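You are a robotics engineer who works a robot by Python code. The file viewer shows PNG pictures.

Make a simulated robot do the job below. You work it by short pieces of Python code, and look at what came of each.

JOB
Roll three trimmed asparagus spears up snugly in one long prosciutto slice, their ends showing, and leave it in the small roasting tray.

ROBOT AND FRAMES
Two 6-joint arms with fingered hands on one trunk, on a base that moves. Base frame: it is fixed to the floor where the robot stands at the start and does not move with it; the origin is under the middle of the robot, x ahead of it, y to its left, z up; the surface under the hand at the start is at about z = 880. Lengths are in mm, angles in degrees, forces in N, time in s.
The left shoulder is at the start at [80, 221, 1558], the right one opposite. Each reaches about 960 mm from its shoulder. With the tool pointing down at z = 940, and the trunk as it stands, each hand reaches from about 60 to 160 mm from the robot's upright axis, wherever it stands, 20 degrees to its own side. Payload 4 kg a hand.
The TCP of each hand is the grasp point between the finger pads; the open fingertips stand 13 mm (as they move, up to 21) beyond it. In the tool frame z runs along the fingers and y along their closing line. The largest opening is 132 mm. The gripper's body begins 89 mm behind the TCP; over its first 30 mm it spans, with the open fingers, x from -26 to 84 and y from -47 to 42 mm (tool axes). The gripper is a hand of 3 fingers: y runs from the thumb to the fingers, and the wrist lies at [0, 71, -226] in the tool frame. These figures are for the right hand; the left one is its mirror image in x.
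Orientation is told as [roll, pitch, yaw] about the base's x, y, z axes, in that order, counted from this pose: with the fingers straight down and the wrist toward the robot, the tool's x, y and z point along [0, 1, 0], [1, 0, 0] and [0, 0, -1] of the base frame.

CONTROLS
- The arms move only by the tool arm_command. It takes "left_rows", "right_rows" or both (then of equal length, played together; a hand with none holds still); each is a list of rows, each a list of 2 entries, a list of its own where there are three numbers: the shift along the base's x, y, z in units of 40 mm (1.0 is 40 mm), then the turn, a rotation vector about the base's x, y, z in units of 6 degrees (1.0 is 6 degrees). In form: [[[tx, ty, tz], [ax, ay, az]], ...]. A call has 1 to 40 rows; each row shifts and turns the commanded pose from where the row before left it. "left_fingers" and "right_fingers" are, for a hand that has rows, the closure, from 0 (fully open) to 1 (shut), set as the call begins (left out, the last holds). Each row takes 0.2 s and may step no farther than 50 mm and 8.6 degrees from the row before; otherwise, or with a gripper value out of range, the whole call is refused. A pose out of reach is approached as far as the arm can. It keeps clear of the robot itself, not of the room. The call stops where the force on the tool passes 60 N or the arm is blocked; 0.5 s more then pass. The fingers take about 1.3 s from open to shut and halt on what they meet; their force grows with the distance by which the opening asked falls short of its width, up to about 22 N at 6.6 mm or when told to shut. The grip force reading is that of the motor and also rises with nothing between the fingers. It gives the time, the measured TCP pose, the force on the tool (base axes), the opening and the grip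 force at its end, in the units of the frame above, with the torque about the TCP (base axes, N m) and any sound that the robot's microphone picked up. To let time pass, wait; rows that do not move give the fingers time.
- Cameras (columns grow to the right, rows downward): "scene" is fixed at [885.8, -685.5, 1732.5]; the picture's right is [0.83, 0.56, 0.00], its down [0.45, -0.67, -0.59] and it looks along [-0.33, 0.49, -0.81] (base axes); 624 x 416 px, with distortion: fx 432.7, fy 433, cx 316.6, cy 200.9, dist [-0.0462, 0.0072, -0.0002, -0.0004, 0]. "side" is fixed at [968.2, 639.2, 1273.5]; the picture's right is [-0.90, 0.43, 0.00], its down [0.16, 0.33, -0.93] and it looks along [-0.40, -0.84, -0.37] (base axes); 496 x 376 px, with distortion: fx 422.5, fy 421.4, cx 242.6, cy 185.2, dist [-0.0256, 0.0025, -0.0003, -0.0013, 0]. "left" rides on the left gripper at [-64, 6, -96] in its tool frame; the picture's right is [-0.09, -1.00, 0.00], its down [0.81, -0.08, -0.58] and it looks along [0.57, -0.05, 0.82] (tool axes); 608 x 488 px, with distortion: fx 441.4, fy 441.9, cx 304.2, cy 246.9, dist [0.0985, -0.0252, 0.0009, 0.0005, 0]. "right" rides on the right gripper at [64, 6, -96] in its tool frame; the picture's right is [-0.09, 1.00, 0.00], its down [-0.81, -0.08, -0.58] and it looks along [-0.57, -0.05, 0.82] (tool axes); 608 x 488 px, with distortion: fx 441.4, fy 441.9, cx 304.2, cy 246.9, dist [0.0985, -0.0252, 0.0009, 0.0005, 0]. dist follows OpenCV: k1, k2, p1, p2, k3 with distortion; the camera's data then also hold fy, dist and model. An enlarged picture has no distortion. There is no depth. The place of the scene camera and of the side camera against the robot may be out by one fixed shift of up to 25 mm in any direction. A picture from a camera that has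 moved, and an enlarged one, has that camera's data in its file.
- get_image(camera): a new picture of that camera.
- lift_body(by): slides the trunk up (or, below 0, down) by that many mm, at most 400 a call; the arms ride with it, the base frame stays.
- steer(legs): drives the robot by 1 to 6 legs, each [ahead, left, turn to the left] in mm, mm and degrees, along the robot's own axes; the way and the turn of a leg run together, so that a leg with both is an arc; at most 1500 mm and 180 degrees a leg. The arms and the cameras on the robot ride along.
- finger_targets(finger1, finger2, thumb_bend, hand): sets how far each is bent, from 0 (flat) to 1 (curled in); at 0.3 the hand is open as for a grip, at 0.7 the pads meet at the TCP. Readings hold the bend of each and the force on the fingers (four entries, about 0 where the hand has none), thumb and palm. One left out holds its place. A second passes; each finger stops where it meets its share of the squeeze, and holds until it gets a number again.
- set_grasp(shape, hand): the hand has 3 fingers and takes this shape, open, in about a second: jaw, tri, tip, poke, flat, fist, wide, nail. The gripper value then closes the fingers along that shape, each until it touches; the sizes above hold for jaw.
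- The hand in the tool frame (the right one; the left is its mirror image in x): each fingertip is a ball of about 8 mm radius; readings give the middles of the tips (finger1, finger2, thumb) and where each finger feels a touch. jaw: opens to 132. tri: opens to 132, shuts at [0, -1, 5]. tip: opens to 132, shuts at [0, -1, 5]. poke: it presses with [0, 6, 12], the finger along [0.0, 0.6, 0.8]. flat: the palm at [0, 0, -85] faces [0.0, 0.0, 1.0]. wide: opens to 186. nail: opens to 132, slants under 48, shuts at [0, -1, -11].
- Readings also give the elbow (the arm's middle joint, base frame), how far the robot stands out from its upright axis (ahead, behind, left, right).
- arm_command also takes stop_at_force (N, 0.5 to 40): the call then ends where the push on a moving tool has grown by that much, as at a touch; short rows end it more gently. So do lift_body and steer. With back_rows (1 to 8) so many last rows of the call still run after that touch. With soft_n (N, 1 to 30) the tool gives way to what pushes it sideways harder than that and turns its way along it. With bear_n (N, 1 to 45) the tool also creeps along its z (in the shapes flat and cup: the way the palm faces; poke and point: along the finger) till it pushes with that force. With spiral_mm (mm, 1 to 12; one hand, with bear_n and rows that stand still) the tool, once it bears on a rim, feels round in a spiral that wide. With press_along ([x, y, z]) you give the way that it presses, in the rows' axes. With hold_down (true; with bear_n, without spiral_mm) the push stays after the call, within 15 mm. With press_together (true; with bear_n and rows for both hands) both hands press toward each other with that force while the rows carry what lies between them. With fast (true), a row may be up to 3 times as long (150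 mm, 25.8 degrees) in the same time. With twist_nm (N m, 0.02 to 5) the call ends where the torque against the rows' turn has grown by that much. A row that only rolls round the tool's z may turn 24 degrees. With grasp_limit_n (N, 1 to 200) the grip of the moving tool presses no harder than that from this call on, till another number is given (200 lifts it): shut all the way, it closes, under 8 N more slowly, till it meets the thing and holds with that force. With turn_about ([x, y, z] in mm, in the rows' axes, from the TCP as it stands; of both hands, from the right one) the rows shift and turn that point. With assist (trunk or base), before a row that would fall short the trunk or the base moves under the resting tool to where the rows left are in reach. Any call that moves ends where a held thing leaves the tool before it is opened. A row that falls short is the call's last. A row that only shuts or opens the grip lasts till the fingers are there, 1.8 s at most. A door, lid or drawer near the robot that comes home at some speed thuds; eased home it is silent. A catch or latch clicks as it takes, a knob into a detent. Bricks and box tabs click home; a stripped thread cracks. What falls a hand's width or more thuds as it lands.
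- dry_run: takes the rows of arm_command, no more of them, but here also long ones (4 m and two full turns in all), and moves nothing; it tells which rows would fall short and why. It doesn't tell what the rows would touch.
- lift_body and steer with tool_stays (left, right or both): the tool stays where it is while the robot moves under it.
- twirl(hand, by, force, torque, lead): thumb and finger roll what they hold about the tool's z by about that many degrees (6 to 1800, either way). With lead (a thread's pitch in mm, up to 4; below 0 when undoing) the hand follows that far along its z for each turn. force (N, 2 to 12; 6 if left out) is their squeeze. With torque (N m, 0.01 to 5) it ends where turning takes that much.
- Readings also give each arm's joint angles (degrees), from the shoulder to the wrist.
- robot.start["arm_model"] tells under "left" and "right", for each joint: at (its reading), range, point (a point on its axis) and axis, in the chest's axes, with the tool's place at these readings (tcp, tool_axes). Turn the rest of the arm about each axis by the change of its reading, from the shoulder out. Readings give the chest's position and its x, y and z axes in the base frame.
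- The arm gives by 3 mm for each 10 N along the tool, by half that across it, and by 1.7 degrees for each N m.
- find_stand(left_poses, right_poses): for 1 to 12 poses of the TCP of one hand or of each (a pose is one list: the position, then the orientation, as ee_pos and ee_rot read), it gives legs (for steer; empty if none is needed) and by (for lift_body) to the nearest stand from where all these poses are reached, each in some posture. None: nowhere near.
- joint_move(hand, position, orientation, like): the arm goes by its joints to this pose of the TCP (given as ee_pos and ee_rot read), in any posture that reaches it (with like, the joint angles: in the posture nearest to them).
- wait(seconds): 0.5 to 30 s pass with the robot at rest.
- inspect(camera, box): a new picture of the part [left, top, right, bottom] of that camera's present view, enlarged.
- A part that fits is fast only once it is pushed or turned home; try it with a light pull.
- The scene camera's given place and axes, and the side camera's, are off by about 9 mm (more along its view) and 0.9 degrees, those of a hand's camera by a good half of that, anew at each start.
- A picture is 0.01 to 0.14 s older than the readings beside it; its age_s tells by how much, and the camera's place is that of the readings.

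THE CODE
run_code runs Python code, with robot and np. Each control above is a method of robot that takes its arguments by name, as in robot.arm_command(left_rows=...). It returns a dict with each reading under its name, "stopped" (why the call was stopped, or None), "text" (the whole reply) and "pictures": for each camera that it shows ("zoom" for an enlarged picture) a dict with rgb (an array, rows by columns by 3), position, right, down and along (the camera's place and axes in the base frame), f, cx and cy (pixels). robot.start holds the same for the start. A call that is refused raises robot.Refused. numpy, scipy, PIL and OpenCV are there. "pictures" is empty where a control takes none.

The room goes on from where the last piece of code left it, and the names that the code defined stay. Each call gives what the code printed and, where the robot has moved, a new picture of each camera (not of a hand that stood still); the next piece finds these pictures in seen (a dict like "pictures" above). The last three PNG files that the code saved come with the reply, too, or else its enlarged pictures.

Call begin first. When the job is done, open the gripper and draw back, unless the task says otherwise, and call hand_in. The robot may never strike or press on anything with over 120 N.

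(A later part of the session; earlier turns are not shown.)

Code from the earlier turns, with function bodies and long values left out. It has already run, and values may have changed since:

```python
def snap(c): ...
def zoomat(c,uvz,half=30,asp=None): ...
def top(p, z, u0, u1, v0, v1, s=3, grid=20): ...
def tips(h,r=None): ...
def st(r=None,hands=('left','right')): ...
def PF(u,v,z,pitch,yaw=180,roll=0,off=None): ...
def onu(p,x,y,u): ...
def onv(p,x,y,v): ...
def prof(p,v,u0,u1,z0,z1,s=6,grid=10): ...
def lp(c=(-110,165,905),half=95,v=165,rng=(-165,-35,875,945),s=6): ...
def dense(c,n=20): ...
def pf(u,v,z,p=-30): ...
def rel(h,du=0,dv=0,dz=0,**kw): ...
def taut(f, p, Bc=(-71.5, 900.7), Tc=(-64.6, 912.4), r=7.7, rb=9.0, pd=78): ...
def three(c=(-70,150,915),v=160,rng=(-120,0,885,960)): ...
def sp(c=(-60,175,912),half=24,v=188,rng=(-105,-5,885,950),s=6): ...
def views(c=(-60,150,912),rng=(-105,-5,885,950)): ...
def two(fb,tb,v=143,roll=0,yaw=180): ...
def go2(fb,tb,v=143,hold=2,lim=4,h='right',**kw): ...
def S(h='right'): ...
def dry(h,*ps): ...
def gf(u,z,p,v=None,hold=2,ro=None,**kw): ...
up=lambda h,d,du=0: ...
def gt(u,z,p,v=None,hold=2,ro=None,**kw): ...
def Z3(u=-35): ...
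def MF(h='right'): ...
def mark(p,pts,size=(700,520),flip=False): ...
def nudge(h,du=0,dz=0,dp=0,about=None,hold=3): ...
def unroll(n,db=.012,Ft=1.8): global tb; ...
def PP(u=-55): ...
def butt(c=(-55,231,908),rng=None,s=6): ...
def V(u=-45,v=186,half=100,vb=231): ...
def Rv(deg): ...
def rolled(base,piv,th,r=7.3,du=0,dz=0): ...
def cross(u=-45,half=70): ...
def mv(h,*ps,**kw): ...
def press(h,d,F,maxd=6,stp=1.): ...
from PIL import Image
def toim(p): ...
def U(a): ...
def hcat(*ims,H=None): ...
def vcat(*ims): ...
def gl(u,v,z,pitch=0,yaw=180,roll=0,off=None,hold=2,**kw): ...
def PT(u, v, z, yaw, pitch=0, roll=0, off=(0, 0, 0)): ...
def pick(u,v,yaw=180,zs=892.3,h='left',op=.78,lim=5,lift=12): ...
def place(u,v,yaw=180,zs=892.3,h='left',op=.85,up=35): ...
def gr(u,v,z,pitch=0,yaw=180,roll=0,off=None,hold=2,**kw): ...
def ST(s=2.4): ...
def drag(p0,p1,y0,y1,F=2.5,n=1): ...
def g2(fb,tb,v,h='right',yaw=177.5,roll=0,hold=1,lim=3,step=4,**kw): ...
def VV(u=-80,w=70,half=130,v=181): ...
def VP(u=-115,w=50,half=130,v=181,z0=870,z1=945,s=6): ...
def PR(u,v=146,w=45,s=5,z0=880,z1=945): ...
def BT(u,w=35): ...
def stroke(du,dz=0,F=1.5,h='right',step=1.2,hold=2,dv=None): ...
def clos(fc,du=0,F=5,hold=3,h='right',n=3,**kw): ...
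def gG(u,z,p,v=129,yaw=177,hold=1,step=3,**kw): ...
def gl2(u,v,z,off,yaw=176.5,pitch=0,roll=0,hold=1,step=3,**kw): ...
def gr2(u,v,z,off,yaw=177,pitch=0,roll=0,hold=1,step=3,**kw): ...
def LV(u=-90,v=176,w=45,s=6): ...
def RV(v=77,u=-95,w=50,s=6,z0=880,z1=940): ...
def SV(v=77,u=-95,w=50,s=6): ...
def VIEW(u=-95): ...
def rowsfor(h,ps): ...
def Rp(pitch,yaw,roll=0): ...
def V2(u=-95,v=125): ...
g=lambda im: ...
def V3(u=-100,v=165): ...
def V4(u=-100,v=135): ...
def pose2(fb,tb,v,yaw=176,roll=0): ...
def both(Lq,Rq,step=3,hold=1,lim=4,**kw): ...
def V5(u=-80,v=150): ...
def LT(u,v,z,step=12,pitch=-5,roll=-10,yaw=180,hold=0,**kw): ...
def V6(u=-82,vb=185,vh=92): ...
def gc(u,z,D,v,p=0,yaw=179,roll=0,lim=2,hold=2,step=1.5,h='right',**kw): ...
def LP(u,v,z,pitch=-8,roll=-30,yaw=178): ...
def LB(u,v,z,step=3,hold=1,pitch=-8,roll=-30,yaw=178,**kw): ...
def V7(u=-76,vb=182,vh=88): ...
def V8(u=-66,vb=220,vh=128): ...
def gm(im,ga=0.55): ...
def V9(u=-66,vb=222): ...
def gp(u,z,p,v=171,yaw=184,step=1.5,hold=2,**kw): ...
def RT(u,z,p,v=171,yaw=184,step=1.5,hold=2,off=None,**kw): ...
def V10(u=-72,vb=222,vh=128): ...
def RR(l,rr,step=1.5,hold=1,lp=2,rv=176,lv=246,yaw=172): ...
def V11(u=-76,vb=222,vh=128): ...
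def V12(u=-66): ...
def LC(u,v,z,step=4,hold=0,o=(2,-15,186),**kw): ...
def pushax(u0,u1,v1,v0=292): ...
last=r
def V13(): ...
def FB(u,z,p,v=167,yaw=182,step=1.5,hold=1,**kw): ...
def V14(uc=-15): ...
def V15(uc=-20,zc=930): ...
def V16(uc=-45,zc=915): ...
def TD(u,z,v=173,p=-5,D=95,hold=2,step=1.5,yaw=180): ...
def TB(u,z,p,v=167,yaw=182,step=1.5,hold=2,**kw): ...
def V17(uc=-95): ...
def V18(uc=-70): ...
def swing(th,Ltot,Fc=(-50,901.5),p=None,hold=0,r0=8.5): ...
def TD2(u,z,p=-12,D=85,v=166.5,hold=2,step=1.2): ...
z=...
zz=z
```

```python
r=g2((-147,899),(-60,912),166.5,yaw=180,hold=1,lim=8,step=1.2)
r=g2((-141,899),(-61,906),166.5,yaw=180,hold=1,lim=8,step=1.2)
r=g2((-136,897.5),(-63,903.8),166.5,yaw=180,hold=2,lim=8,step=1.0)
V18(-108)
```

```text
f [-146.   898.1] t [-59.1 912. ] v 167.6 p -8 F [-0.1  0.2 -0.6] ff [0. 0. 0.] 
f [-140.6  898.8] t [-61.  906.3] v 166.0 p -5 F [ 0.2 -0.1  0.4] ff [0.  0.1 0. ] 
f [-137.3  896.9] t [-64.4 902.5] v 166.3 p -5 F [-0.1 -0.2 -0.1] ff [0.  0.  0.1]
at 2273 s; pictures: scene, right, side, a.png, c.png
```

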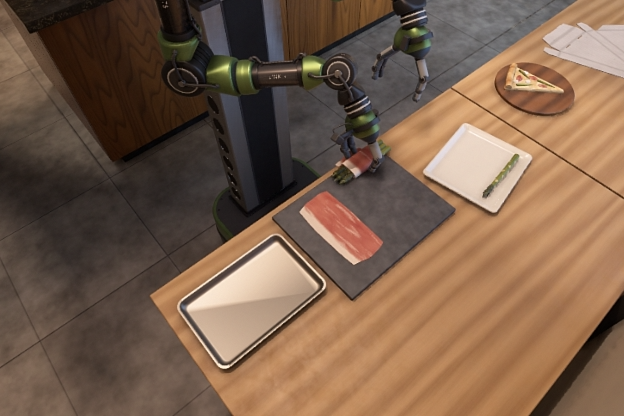

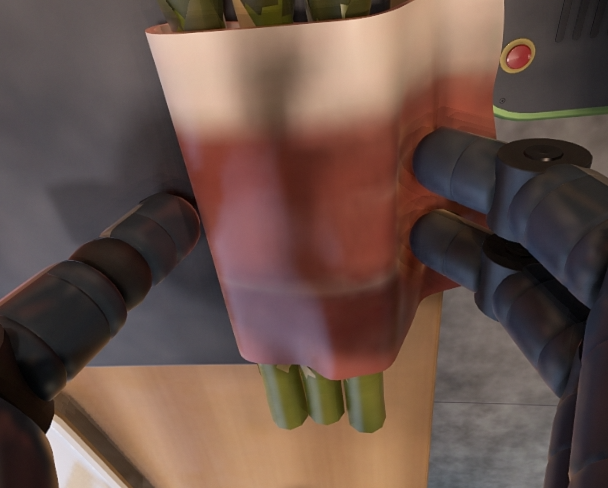

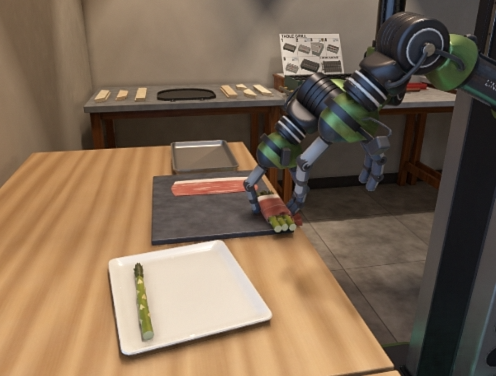

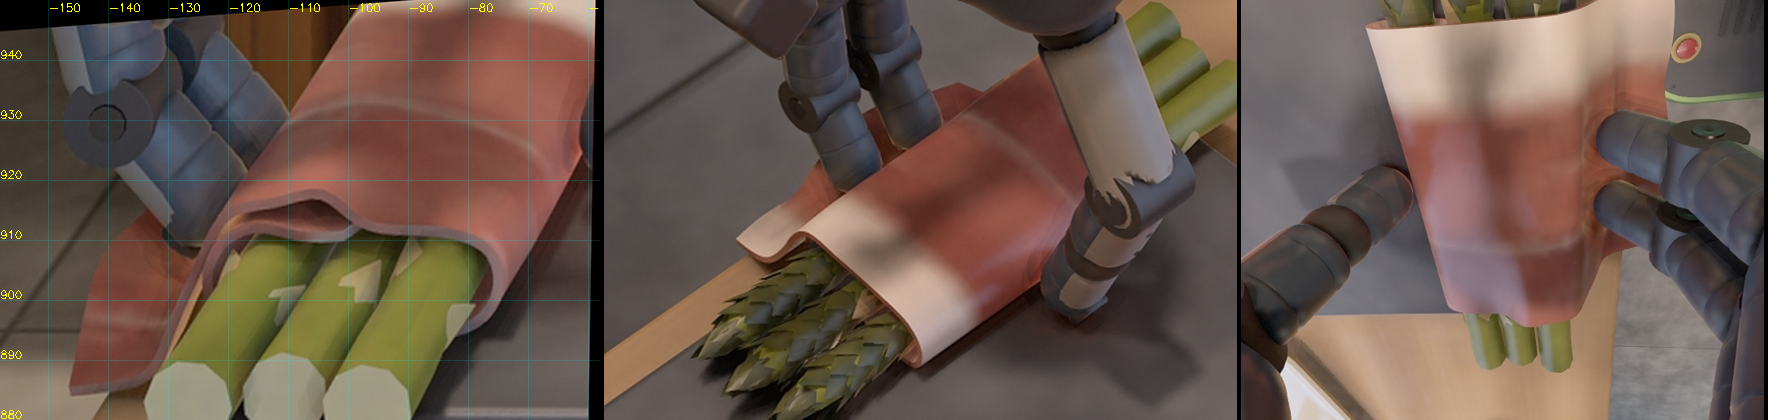

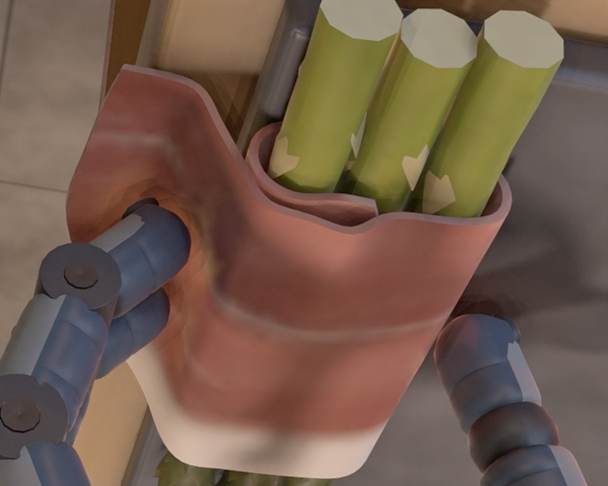

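```python
r=gc(-100.5,900.4,65,166.5,p=-4.5,yaw=180,lim=4,hold=3)
r=gc(-100.5,900.4,57,166.5,p=-4.5,yaw=180,lim=4,hold=3)
print(tips('right').round(1))
V18(-105)
```

```text
f [-132.7  897.8] t [-70.6 904. ] v 165.8 D 62.5 F [ 0.3 -0.1  0. ] g 1.5 
f [-132.4  898. ] t [-70.7 904. ] v 165.8 D 62.1 F [ 0.1 -0.2 -0.2] g 4.7 
[[-132.3  154.3  897.7]
 [-132.6  178.7  898.3]
 [ -70.7  165.8  904. ]]
at 2276 s; pictures: scene, right, side, a.png, c.png
```

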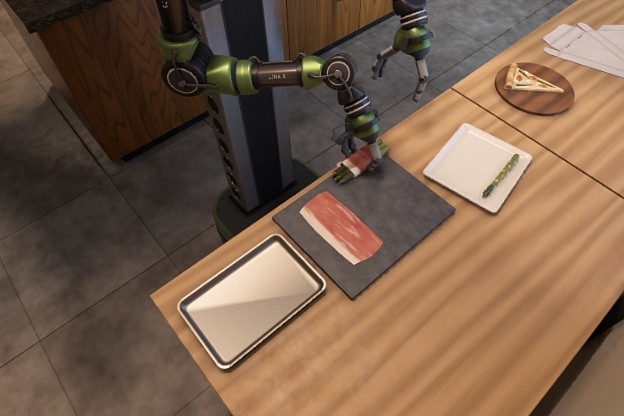

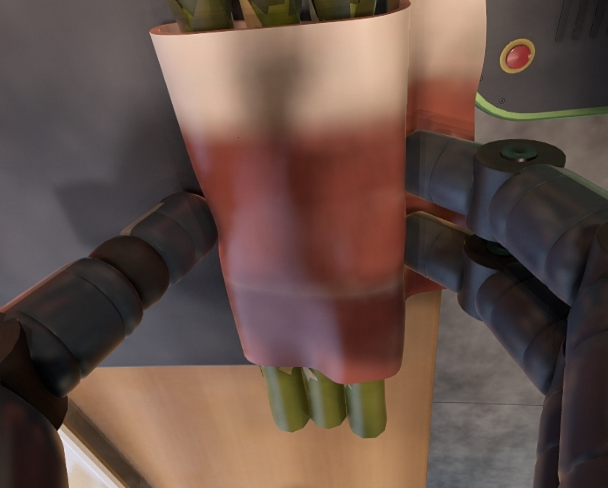

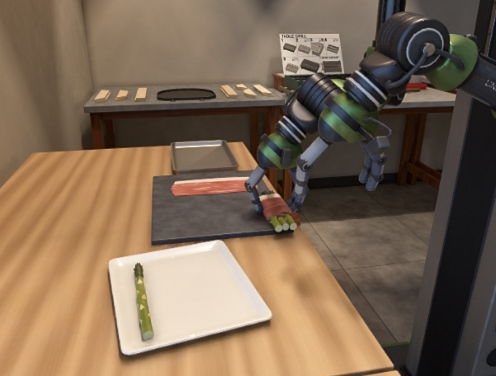

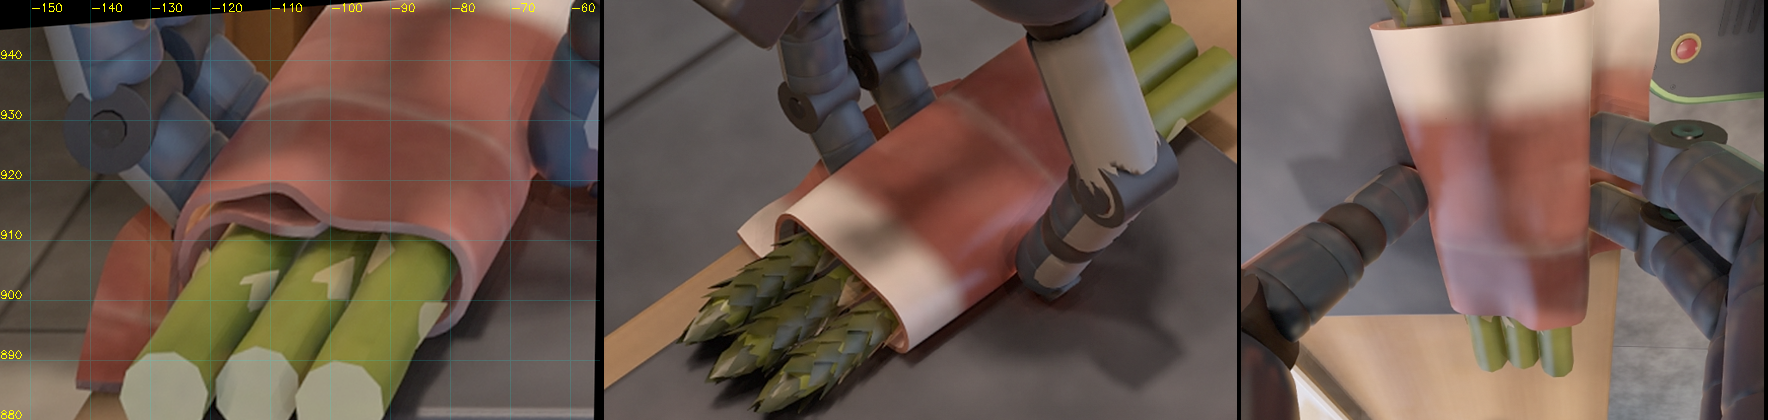

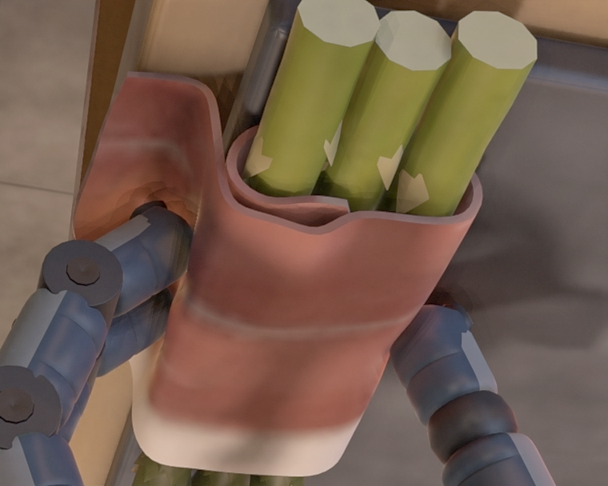

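```python
r=gp(-100.5,908.4,-4.5,v=166.5,yaw=180,step=1.0,hold=5)
V18(-105)
```

```text
f [-127.1  904.8] t [-75.1 910.4] v 166.4 D 52.3 F [-0.1  0.3  0.4] g 0.8
at 2280 s; pictures: scene, right, side, a.png, c.png
```

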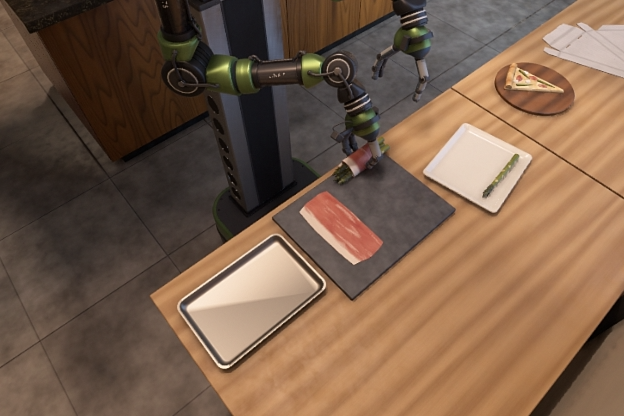

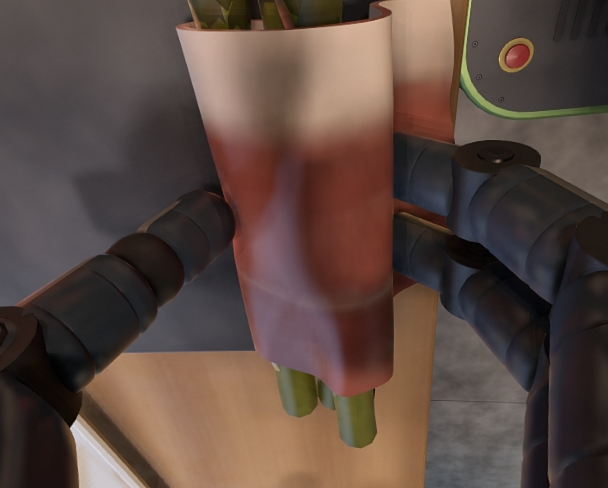

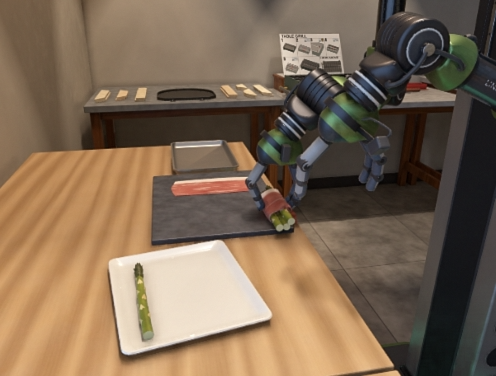

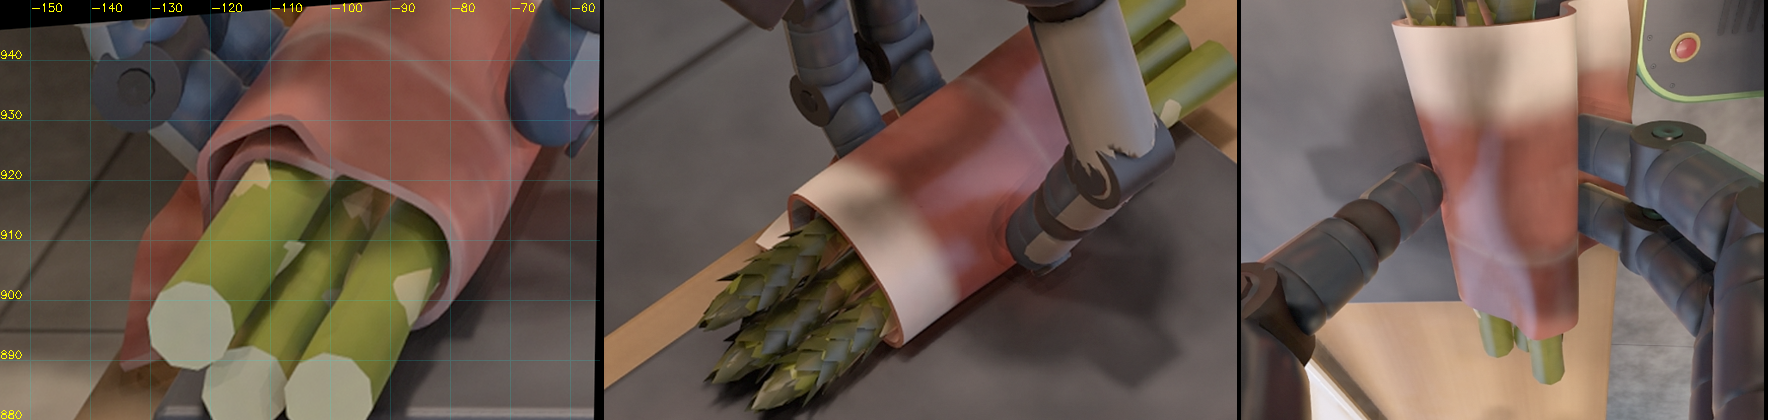

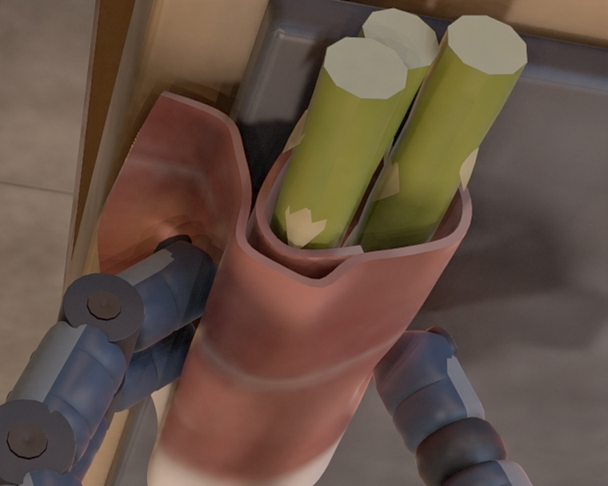

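```python
print(last['right_bend'],last['right_fingertips'])
def FT(df=0,dt=0):
    b=last['right_bend'];kw={}
    if df: kw.update(finger1=b[0]+df,finger2=b[1]+df)
    if dt: kw.update(thumb_bend=b[2]+dt)
    r=robot.finger_targets(hand='right',**kw); last.update(r)
    t=tips('right');print('FT',r['right_bend'],'f',t[:2].mean(0).round(1),'t',t[2].round(1),'g',r['right_finger_force']);return r
def V19(uc=-102):
    b_=zoomat('side',(uc,236,912),26); c_=zoomat('scene',(uc,135,908),28)
    hcat(prof(b_,218,uc-48,uc+48,875,945,s=6),gm(c_['rgb'],.8),gm(snap('right')['rgb'],.7),H=420).save('a.png')
    Image.fromarray(gm(zoomat('left',(uc,195,905),85)['rgb'],.65)).save('c.png')
r=TB(-74.5,910,0,v=166.5,yaw=180,step=1.0,hold=1)
FT(0.02)
V19()
```

```text
[0.59, 0.59, 0.59] [[11.7, 25.2, 5.7], [-12.0, 27.1, 5.2], [0.0, -26.1, 4.0]]
f [-126.1  167.6  906.6] t [-73.7 168.3 907.5] F None ff [0.  0.1 0. ] 
FT [0.6, 0.6, 0.59] f [-124.6  167.6  907.3] t [-73.8 168.3 907.8] g 0.1
at 2282 s; pictures: scene, right, side, a.png, c.png
```

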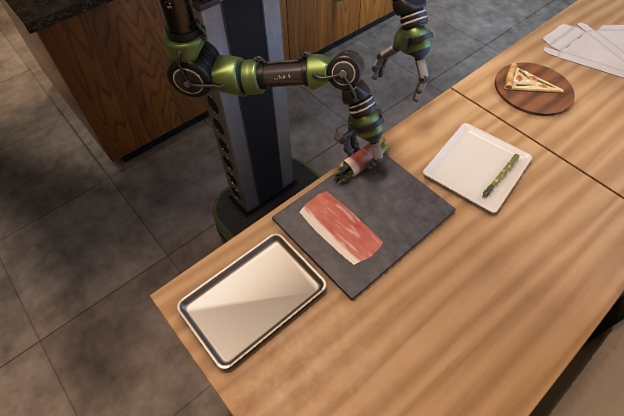

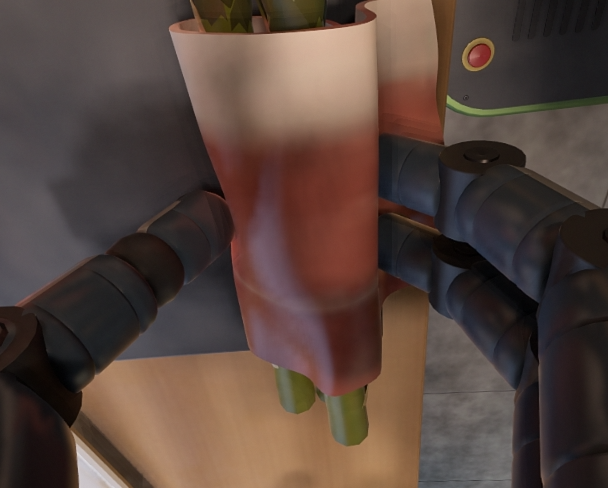

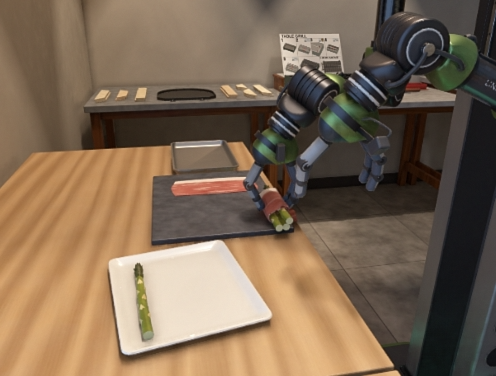

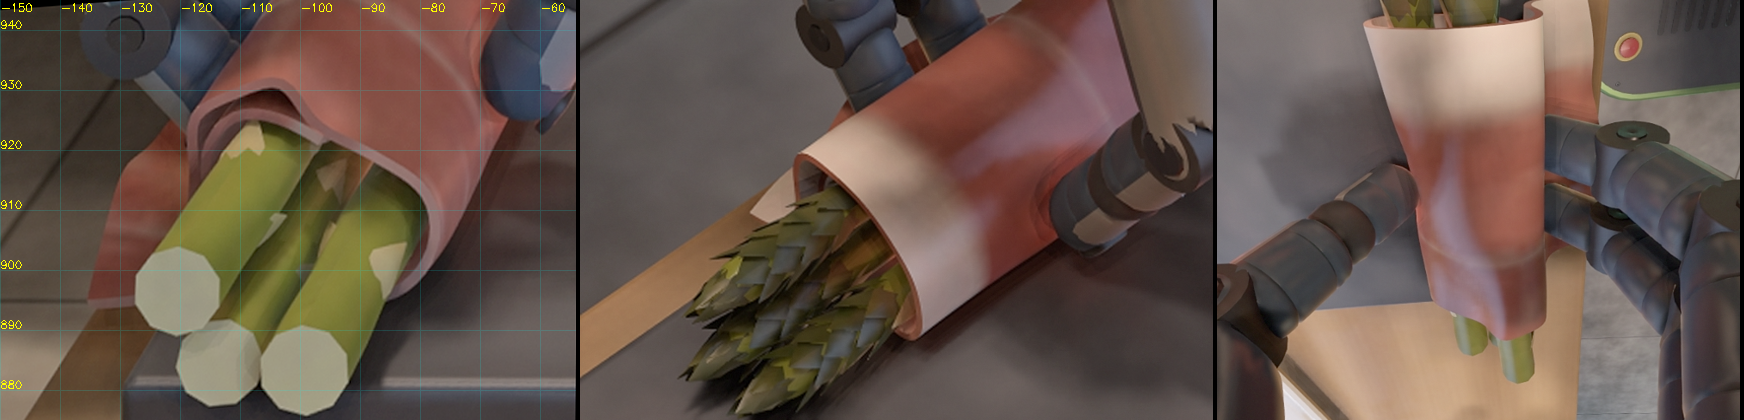

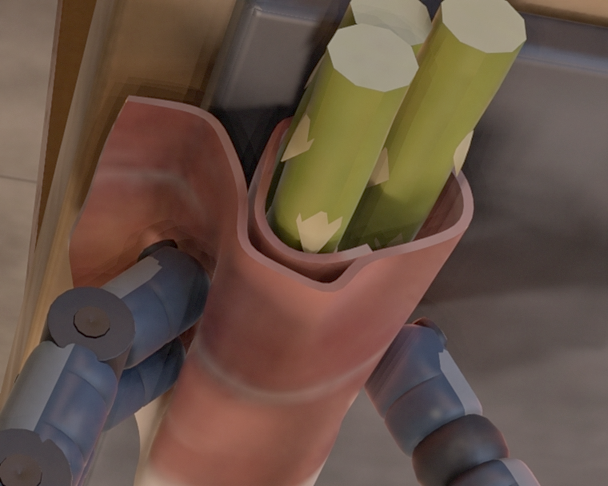

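```python
r=TB(-74.5,909.5,6,v=166.5,yaw=180,step=1.0,hold=1)
FT(0.035)
V19()
```

```text
f [-124.2  165.5  913.9] t [-74.5 166.4 909.2] F None ff [0.1 0.  0. ] 
FT [0.63, 0.63, 0.59] f [-120.5  165.5  913.2] t [-74.6 166.1 909.2] g 0.0
at 2288 s; pictures: scene, right, side, a.png, c.png
```

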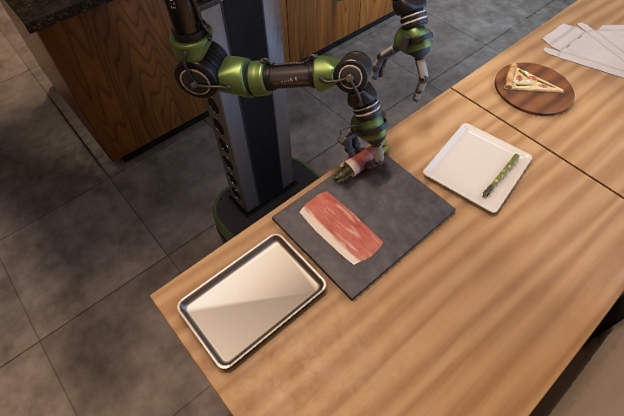

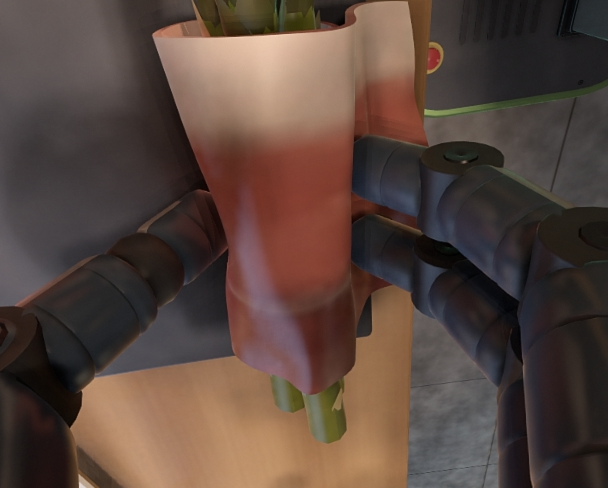

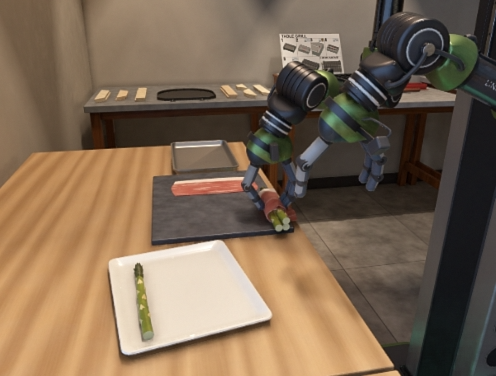

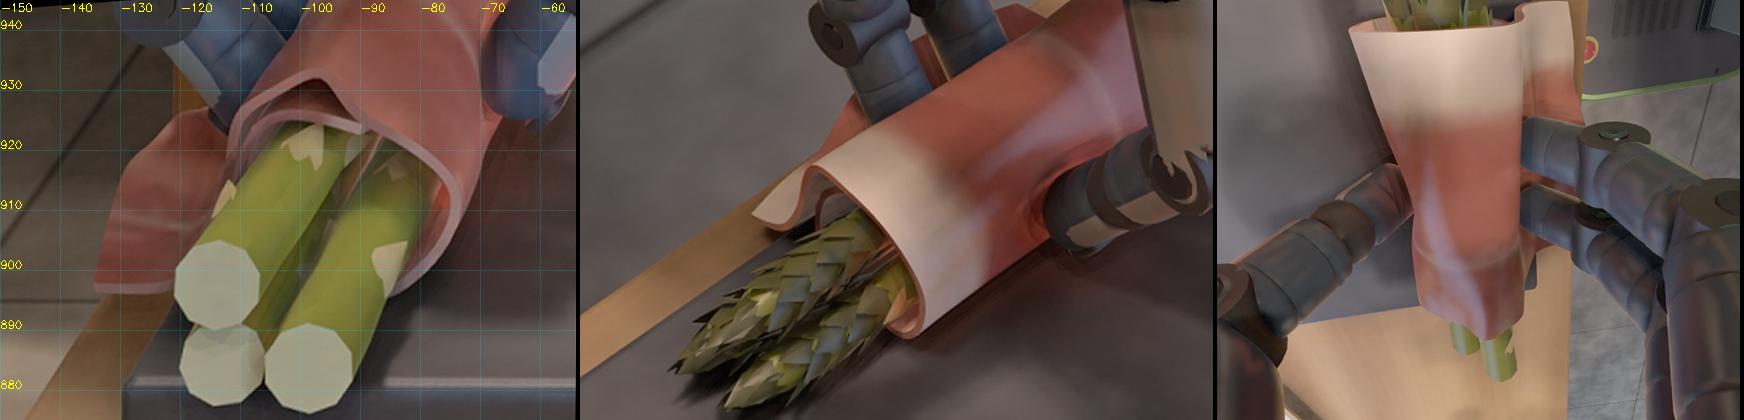

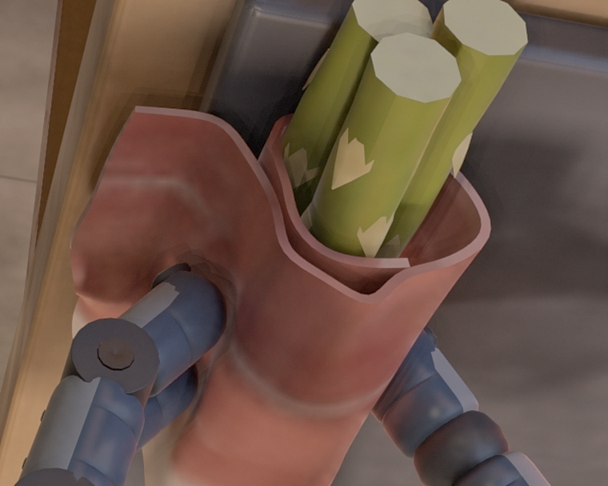

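```python
r=TB(-74.5,909.3,10,v=166.5,yaw=180,step=1.0,hold=1)
FT(0.04)
V19()
```

```text
f [-119.4  166.6  916.5] t [-73.8 167.3 909.6] F None ff [0. 0. 0.] 
FT [0.65, 0.65, 0.59] f [-115.9  166.4  915.3] t [-74.2 167.1 909.5] g 0.2
at 2291 s; pictures: scene, right, side, a.png, c.png
```

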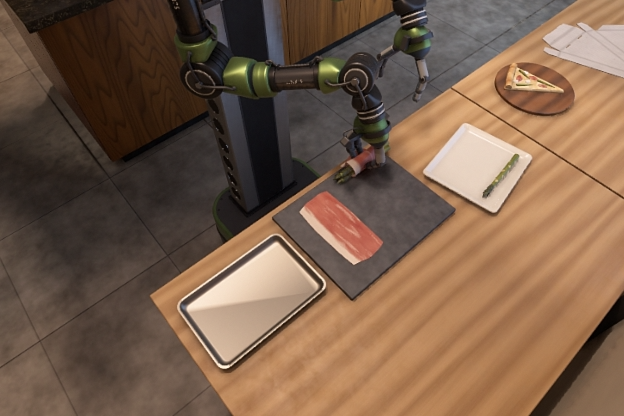

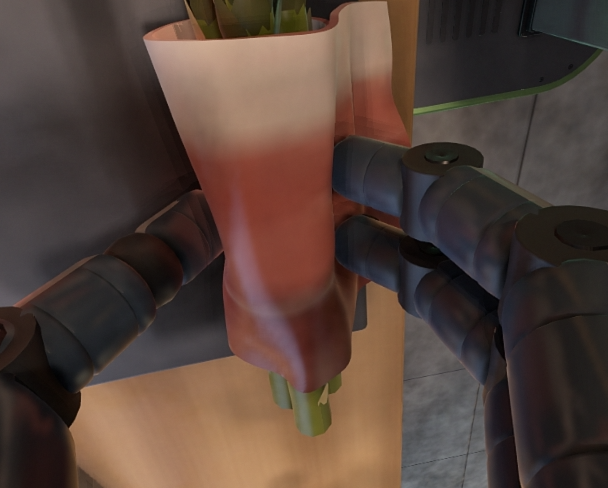

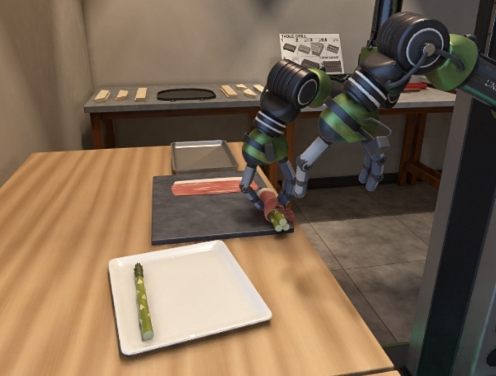

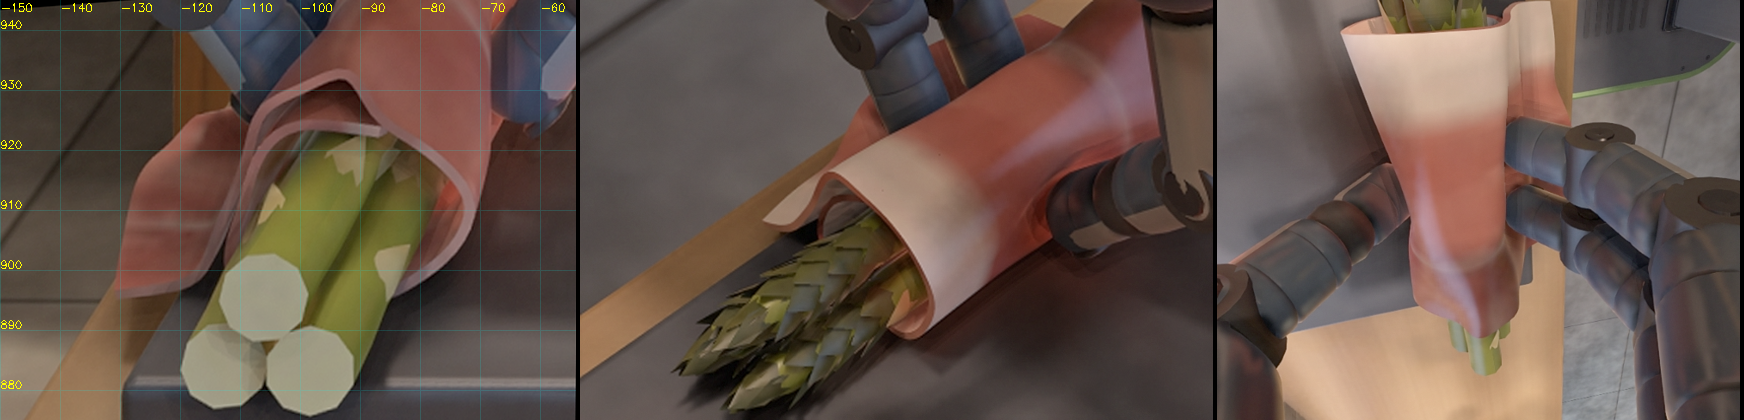

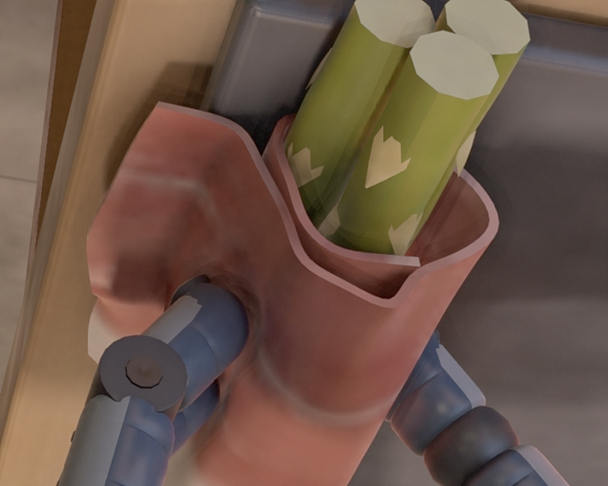

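```python
FT(-0.02)
r=TB(-74.8,909.3,4,v=166.5,yaw=180,step=1.0,hold=1)
FT(-0.02)
r=TB(-74.8,909.3,-3,v=166.5,yaw=180,step=1.0,hold=2)
V19()
```

```text
FT [0.63, 0.63, 0.59] f [-120.1  166.1  917. ] t [-73.9 167.  909.4] g 0.0
f [-121.9  166.   912.6] t [-75.1 166.9 909.7] F None ff [0. 0. 0.] 
FT [0.61, 0.61, 0.59] f [-125.1  166.1  912.7] t [-75.  166.8 909.6] g 0.1
f [-124.3  166.9  906.2] t [-74.2 167.7 909.2] F [ 0.9 -0.3  0.4] ff [0.  0.  0.1]
at 2298 s; pictures: scene, right, side, a.png, c.png
```

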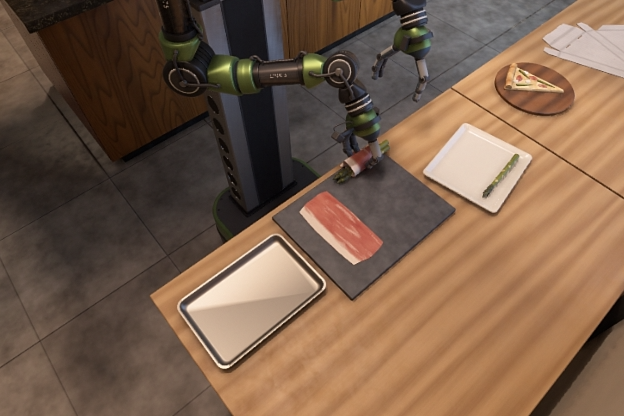

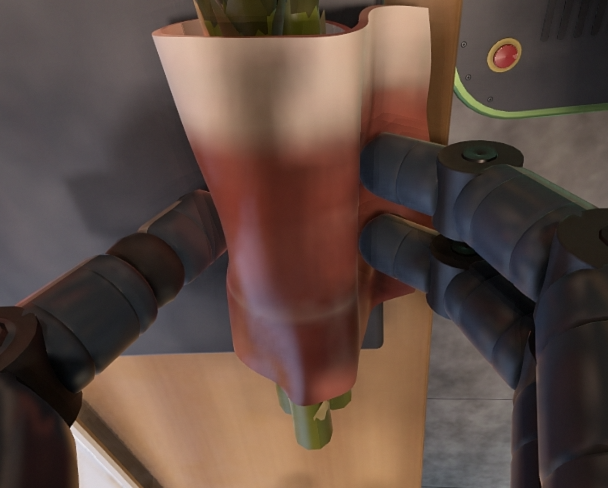

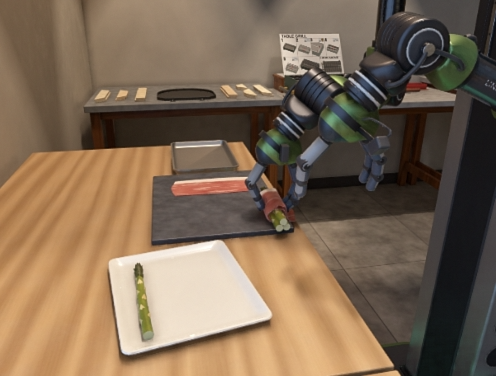

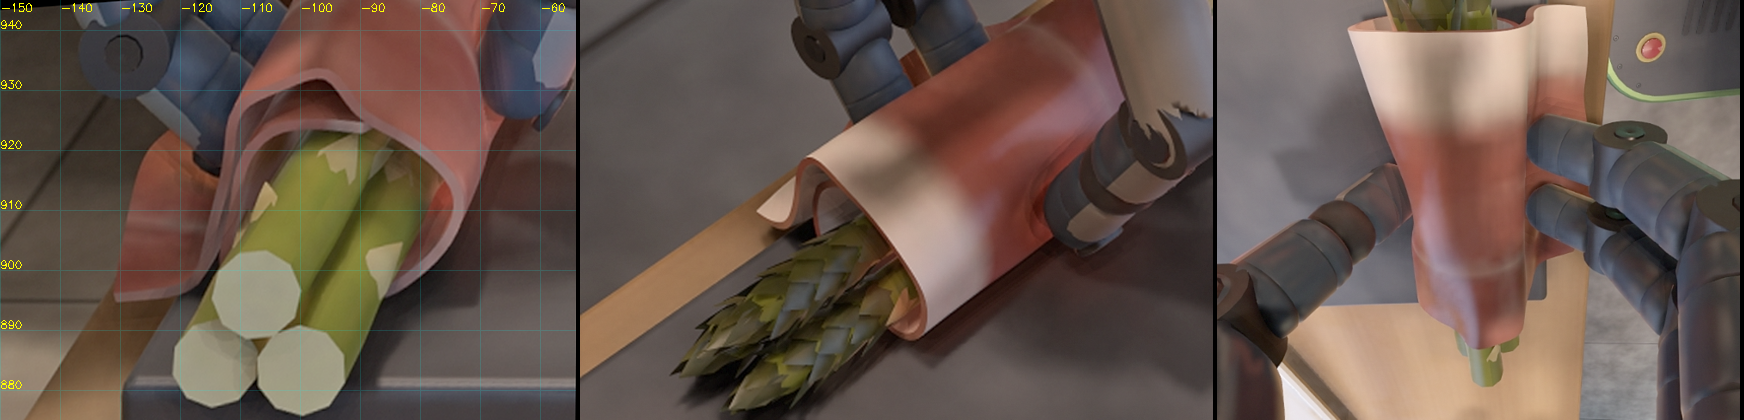

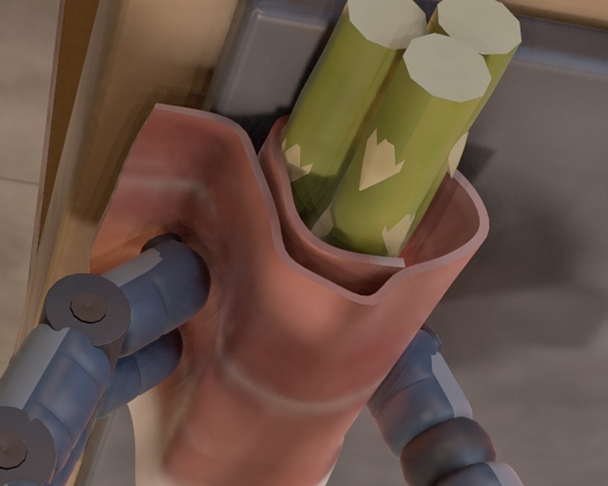

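```python
r=TB(-73,906,-1,v=166.5,yaw=180,step=1.0,hold=0)
r=TB(-73.3,903.8,1.5,v=166.5,yaw=180,step=1.0,hold=2)
r=gc(-98.5,904.4,44,166.5,p=1.5,yaw=180,lim=3,hold=4)
V19()
```

```text
f [-123.3  167.1  905.4] t [-73.2 167.9 906.8] F None ff [0.  0.1 0. ] 
f [-122.1  166.8  904.8] t [-71.9 167.6 903.9] F [ 0.4 -0.3  2.2] ff [0. 0. 0.] 
f [-119.2  904.2] t [-70.3 903.4] v 167.8 D 48.9 F [ 0.8 -0.7  2. ] g 3.0
at 2302 s; pictures: scene, right, side, a.png, c.png
```

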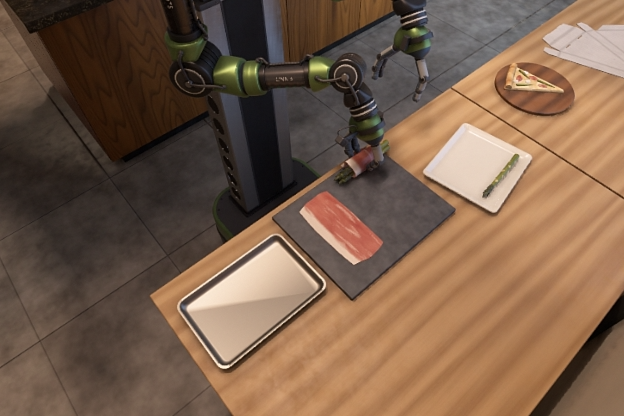

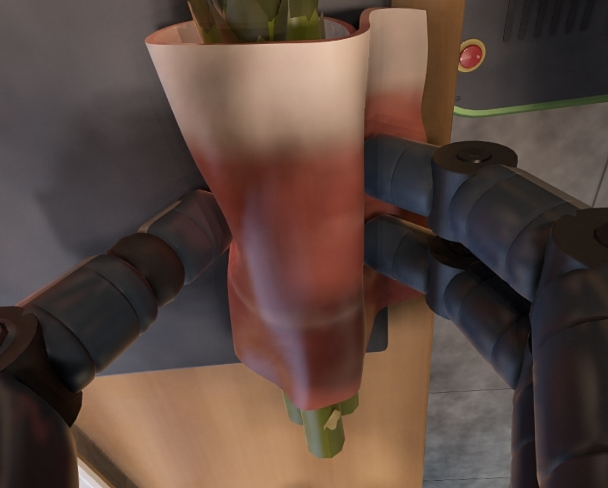

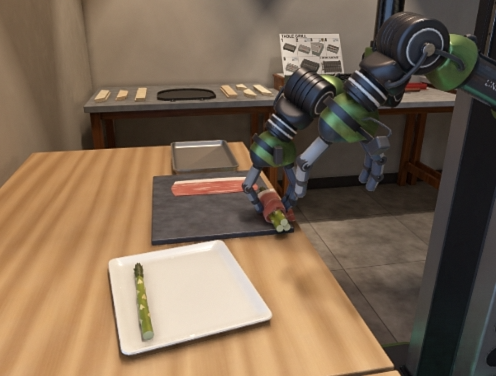

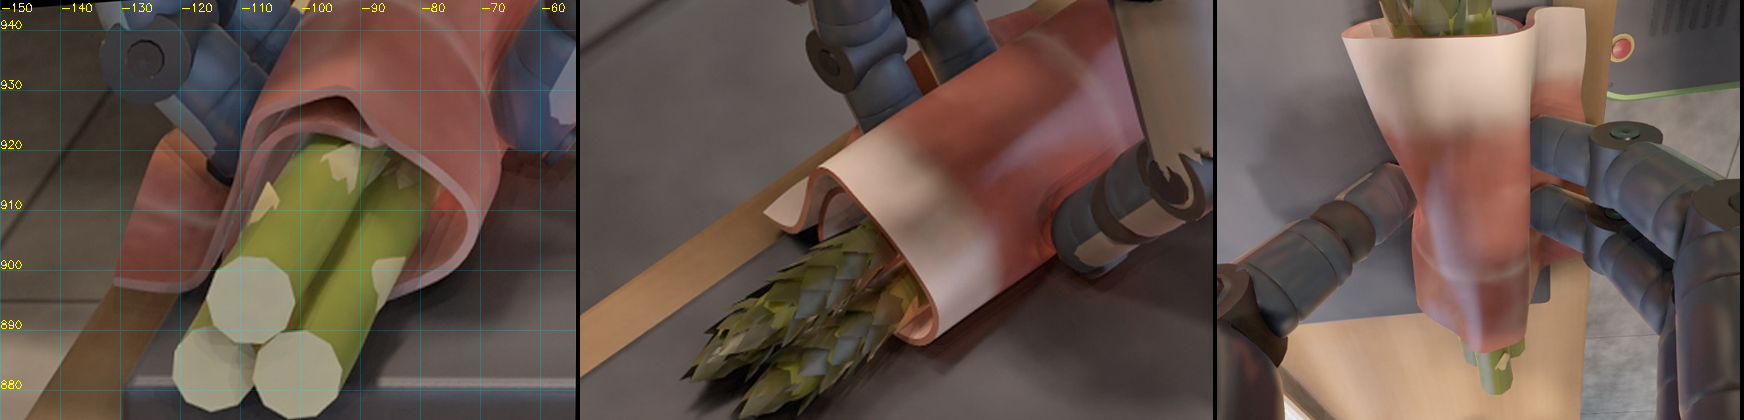

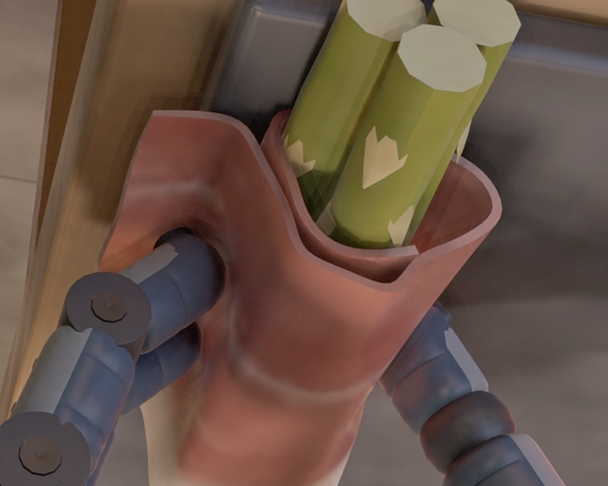

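```python
r=gp(-98.5,906.3,1.5,v=166.5,yaw=180,step=1.0,hold=2)
r=gp(-103,906.3,1.5,v=166.5,yaw=180,step=1.0,hold=2)
r=gp(-107.5,906.3,1.5,v=166.5,yaw=180,step=1.0,hold=2)
V19(-108)
def VT(uc=-105,z=905):
    pa=zoomat('scene',(uc,168,900),42)
    hcat(top(pa,z,uc-55,uc+55,60,280,s=3.4,grid=10),gm(pa['rgb'],.8),H=748).save('b.png')
VT()
```

```text
f [-121.5  904.3] t [-72.8 904. ] v 168.4 D 48.7 F [0.2 0.3 0.2] g 2.8 
f [-124.7  906.8] t [-76.6 906.9] v 168.5 D 48.1 F [0.8 0.3 1.9] g 3.1 
f [-129.8  905.9] t [-81.6 906. ] v 166.5 D 48.1 F [ 1.  -0.6  2. ] g 2.9
at 2310 s; pictures: scene, right, side, a.png, c.png, b.png
```

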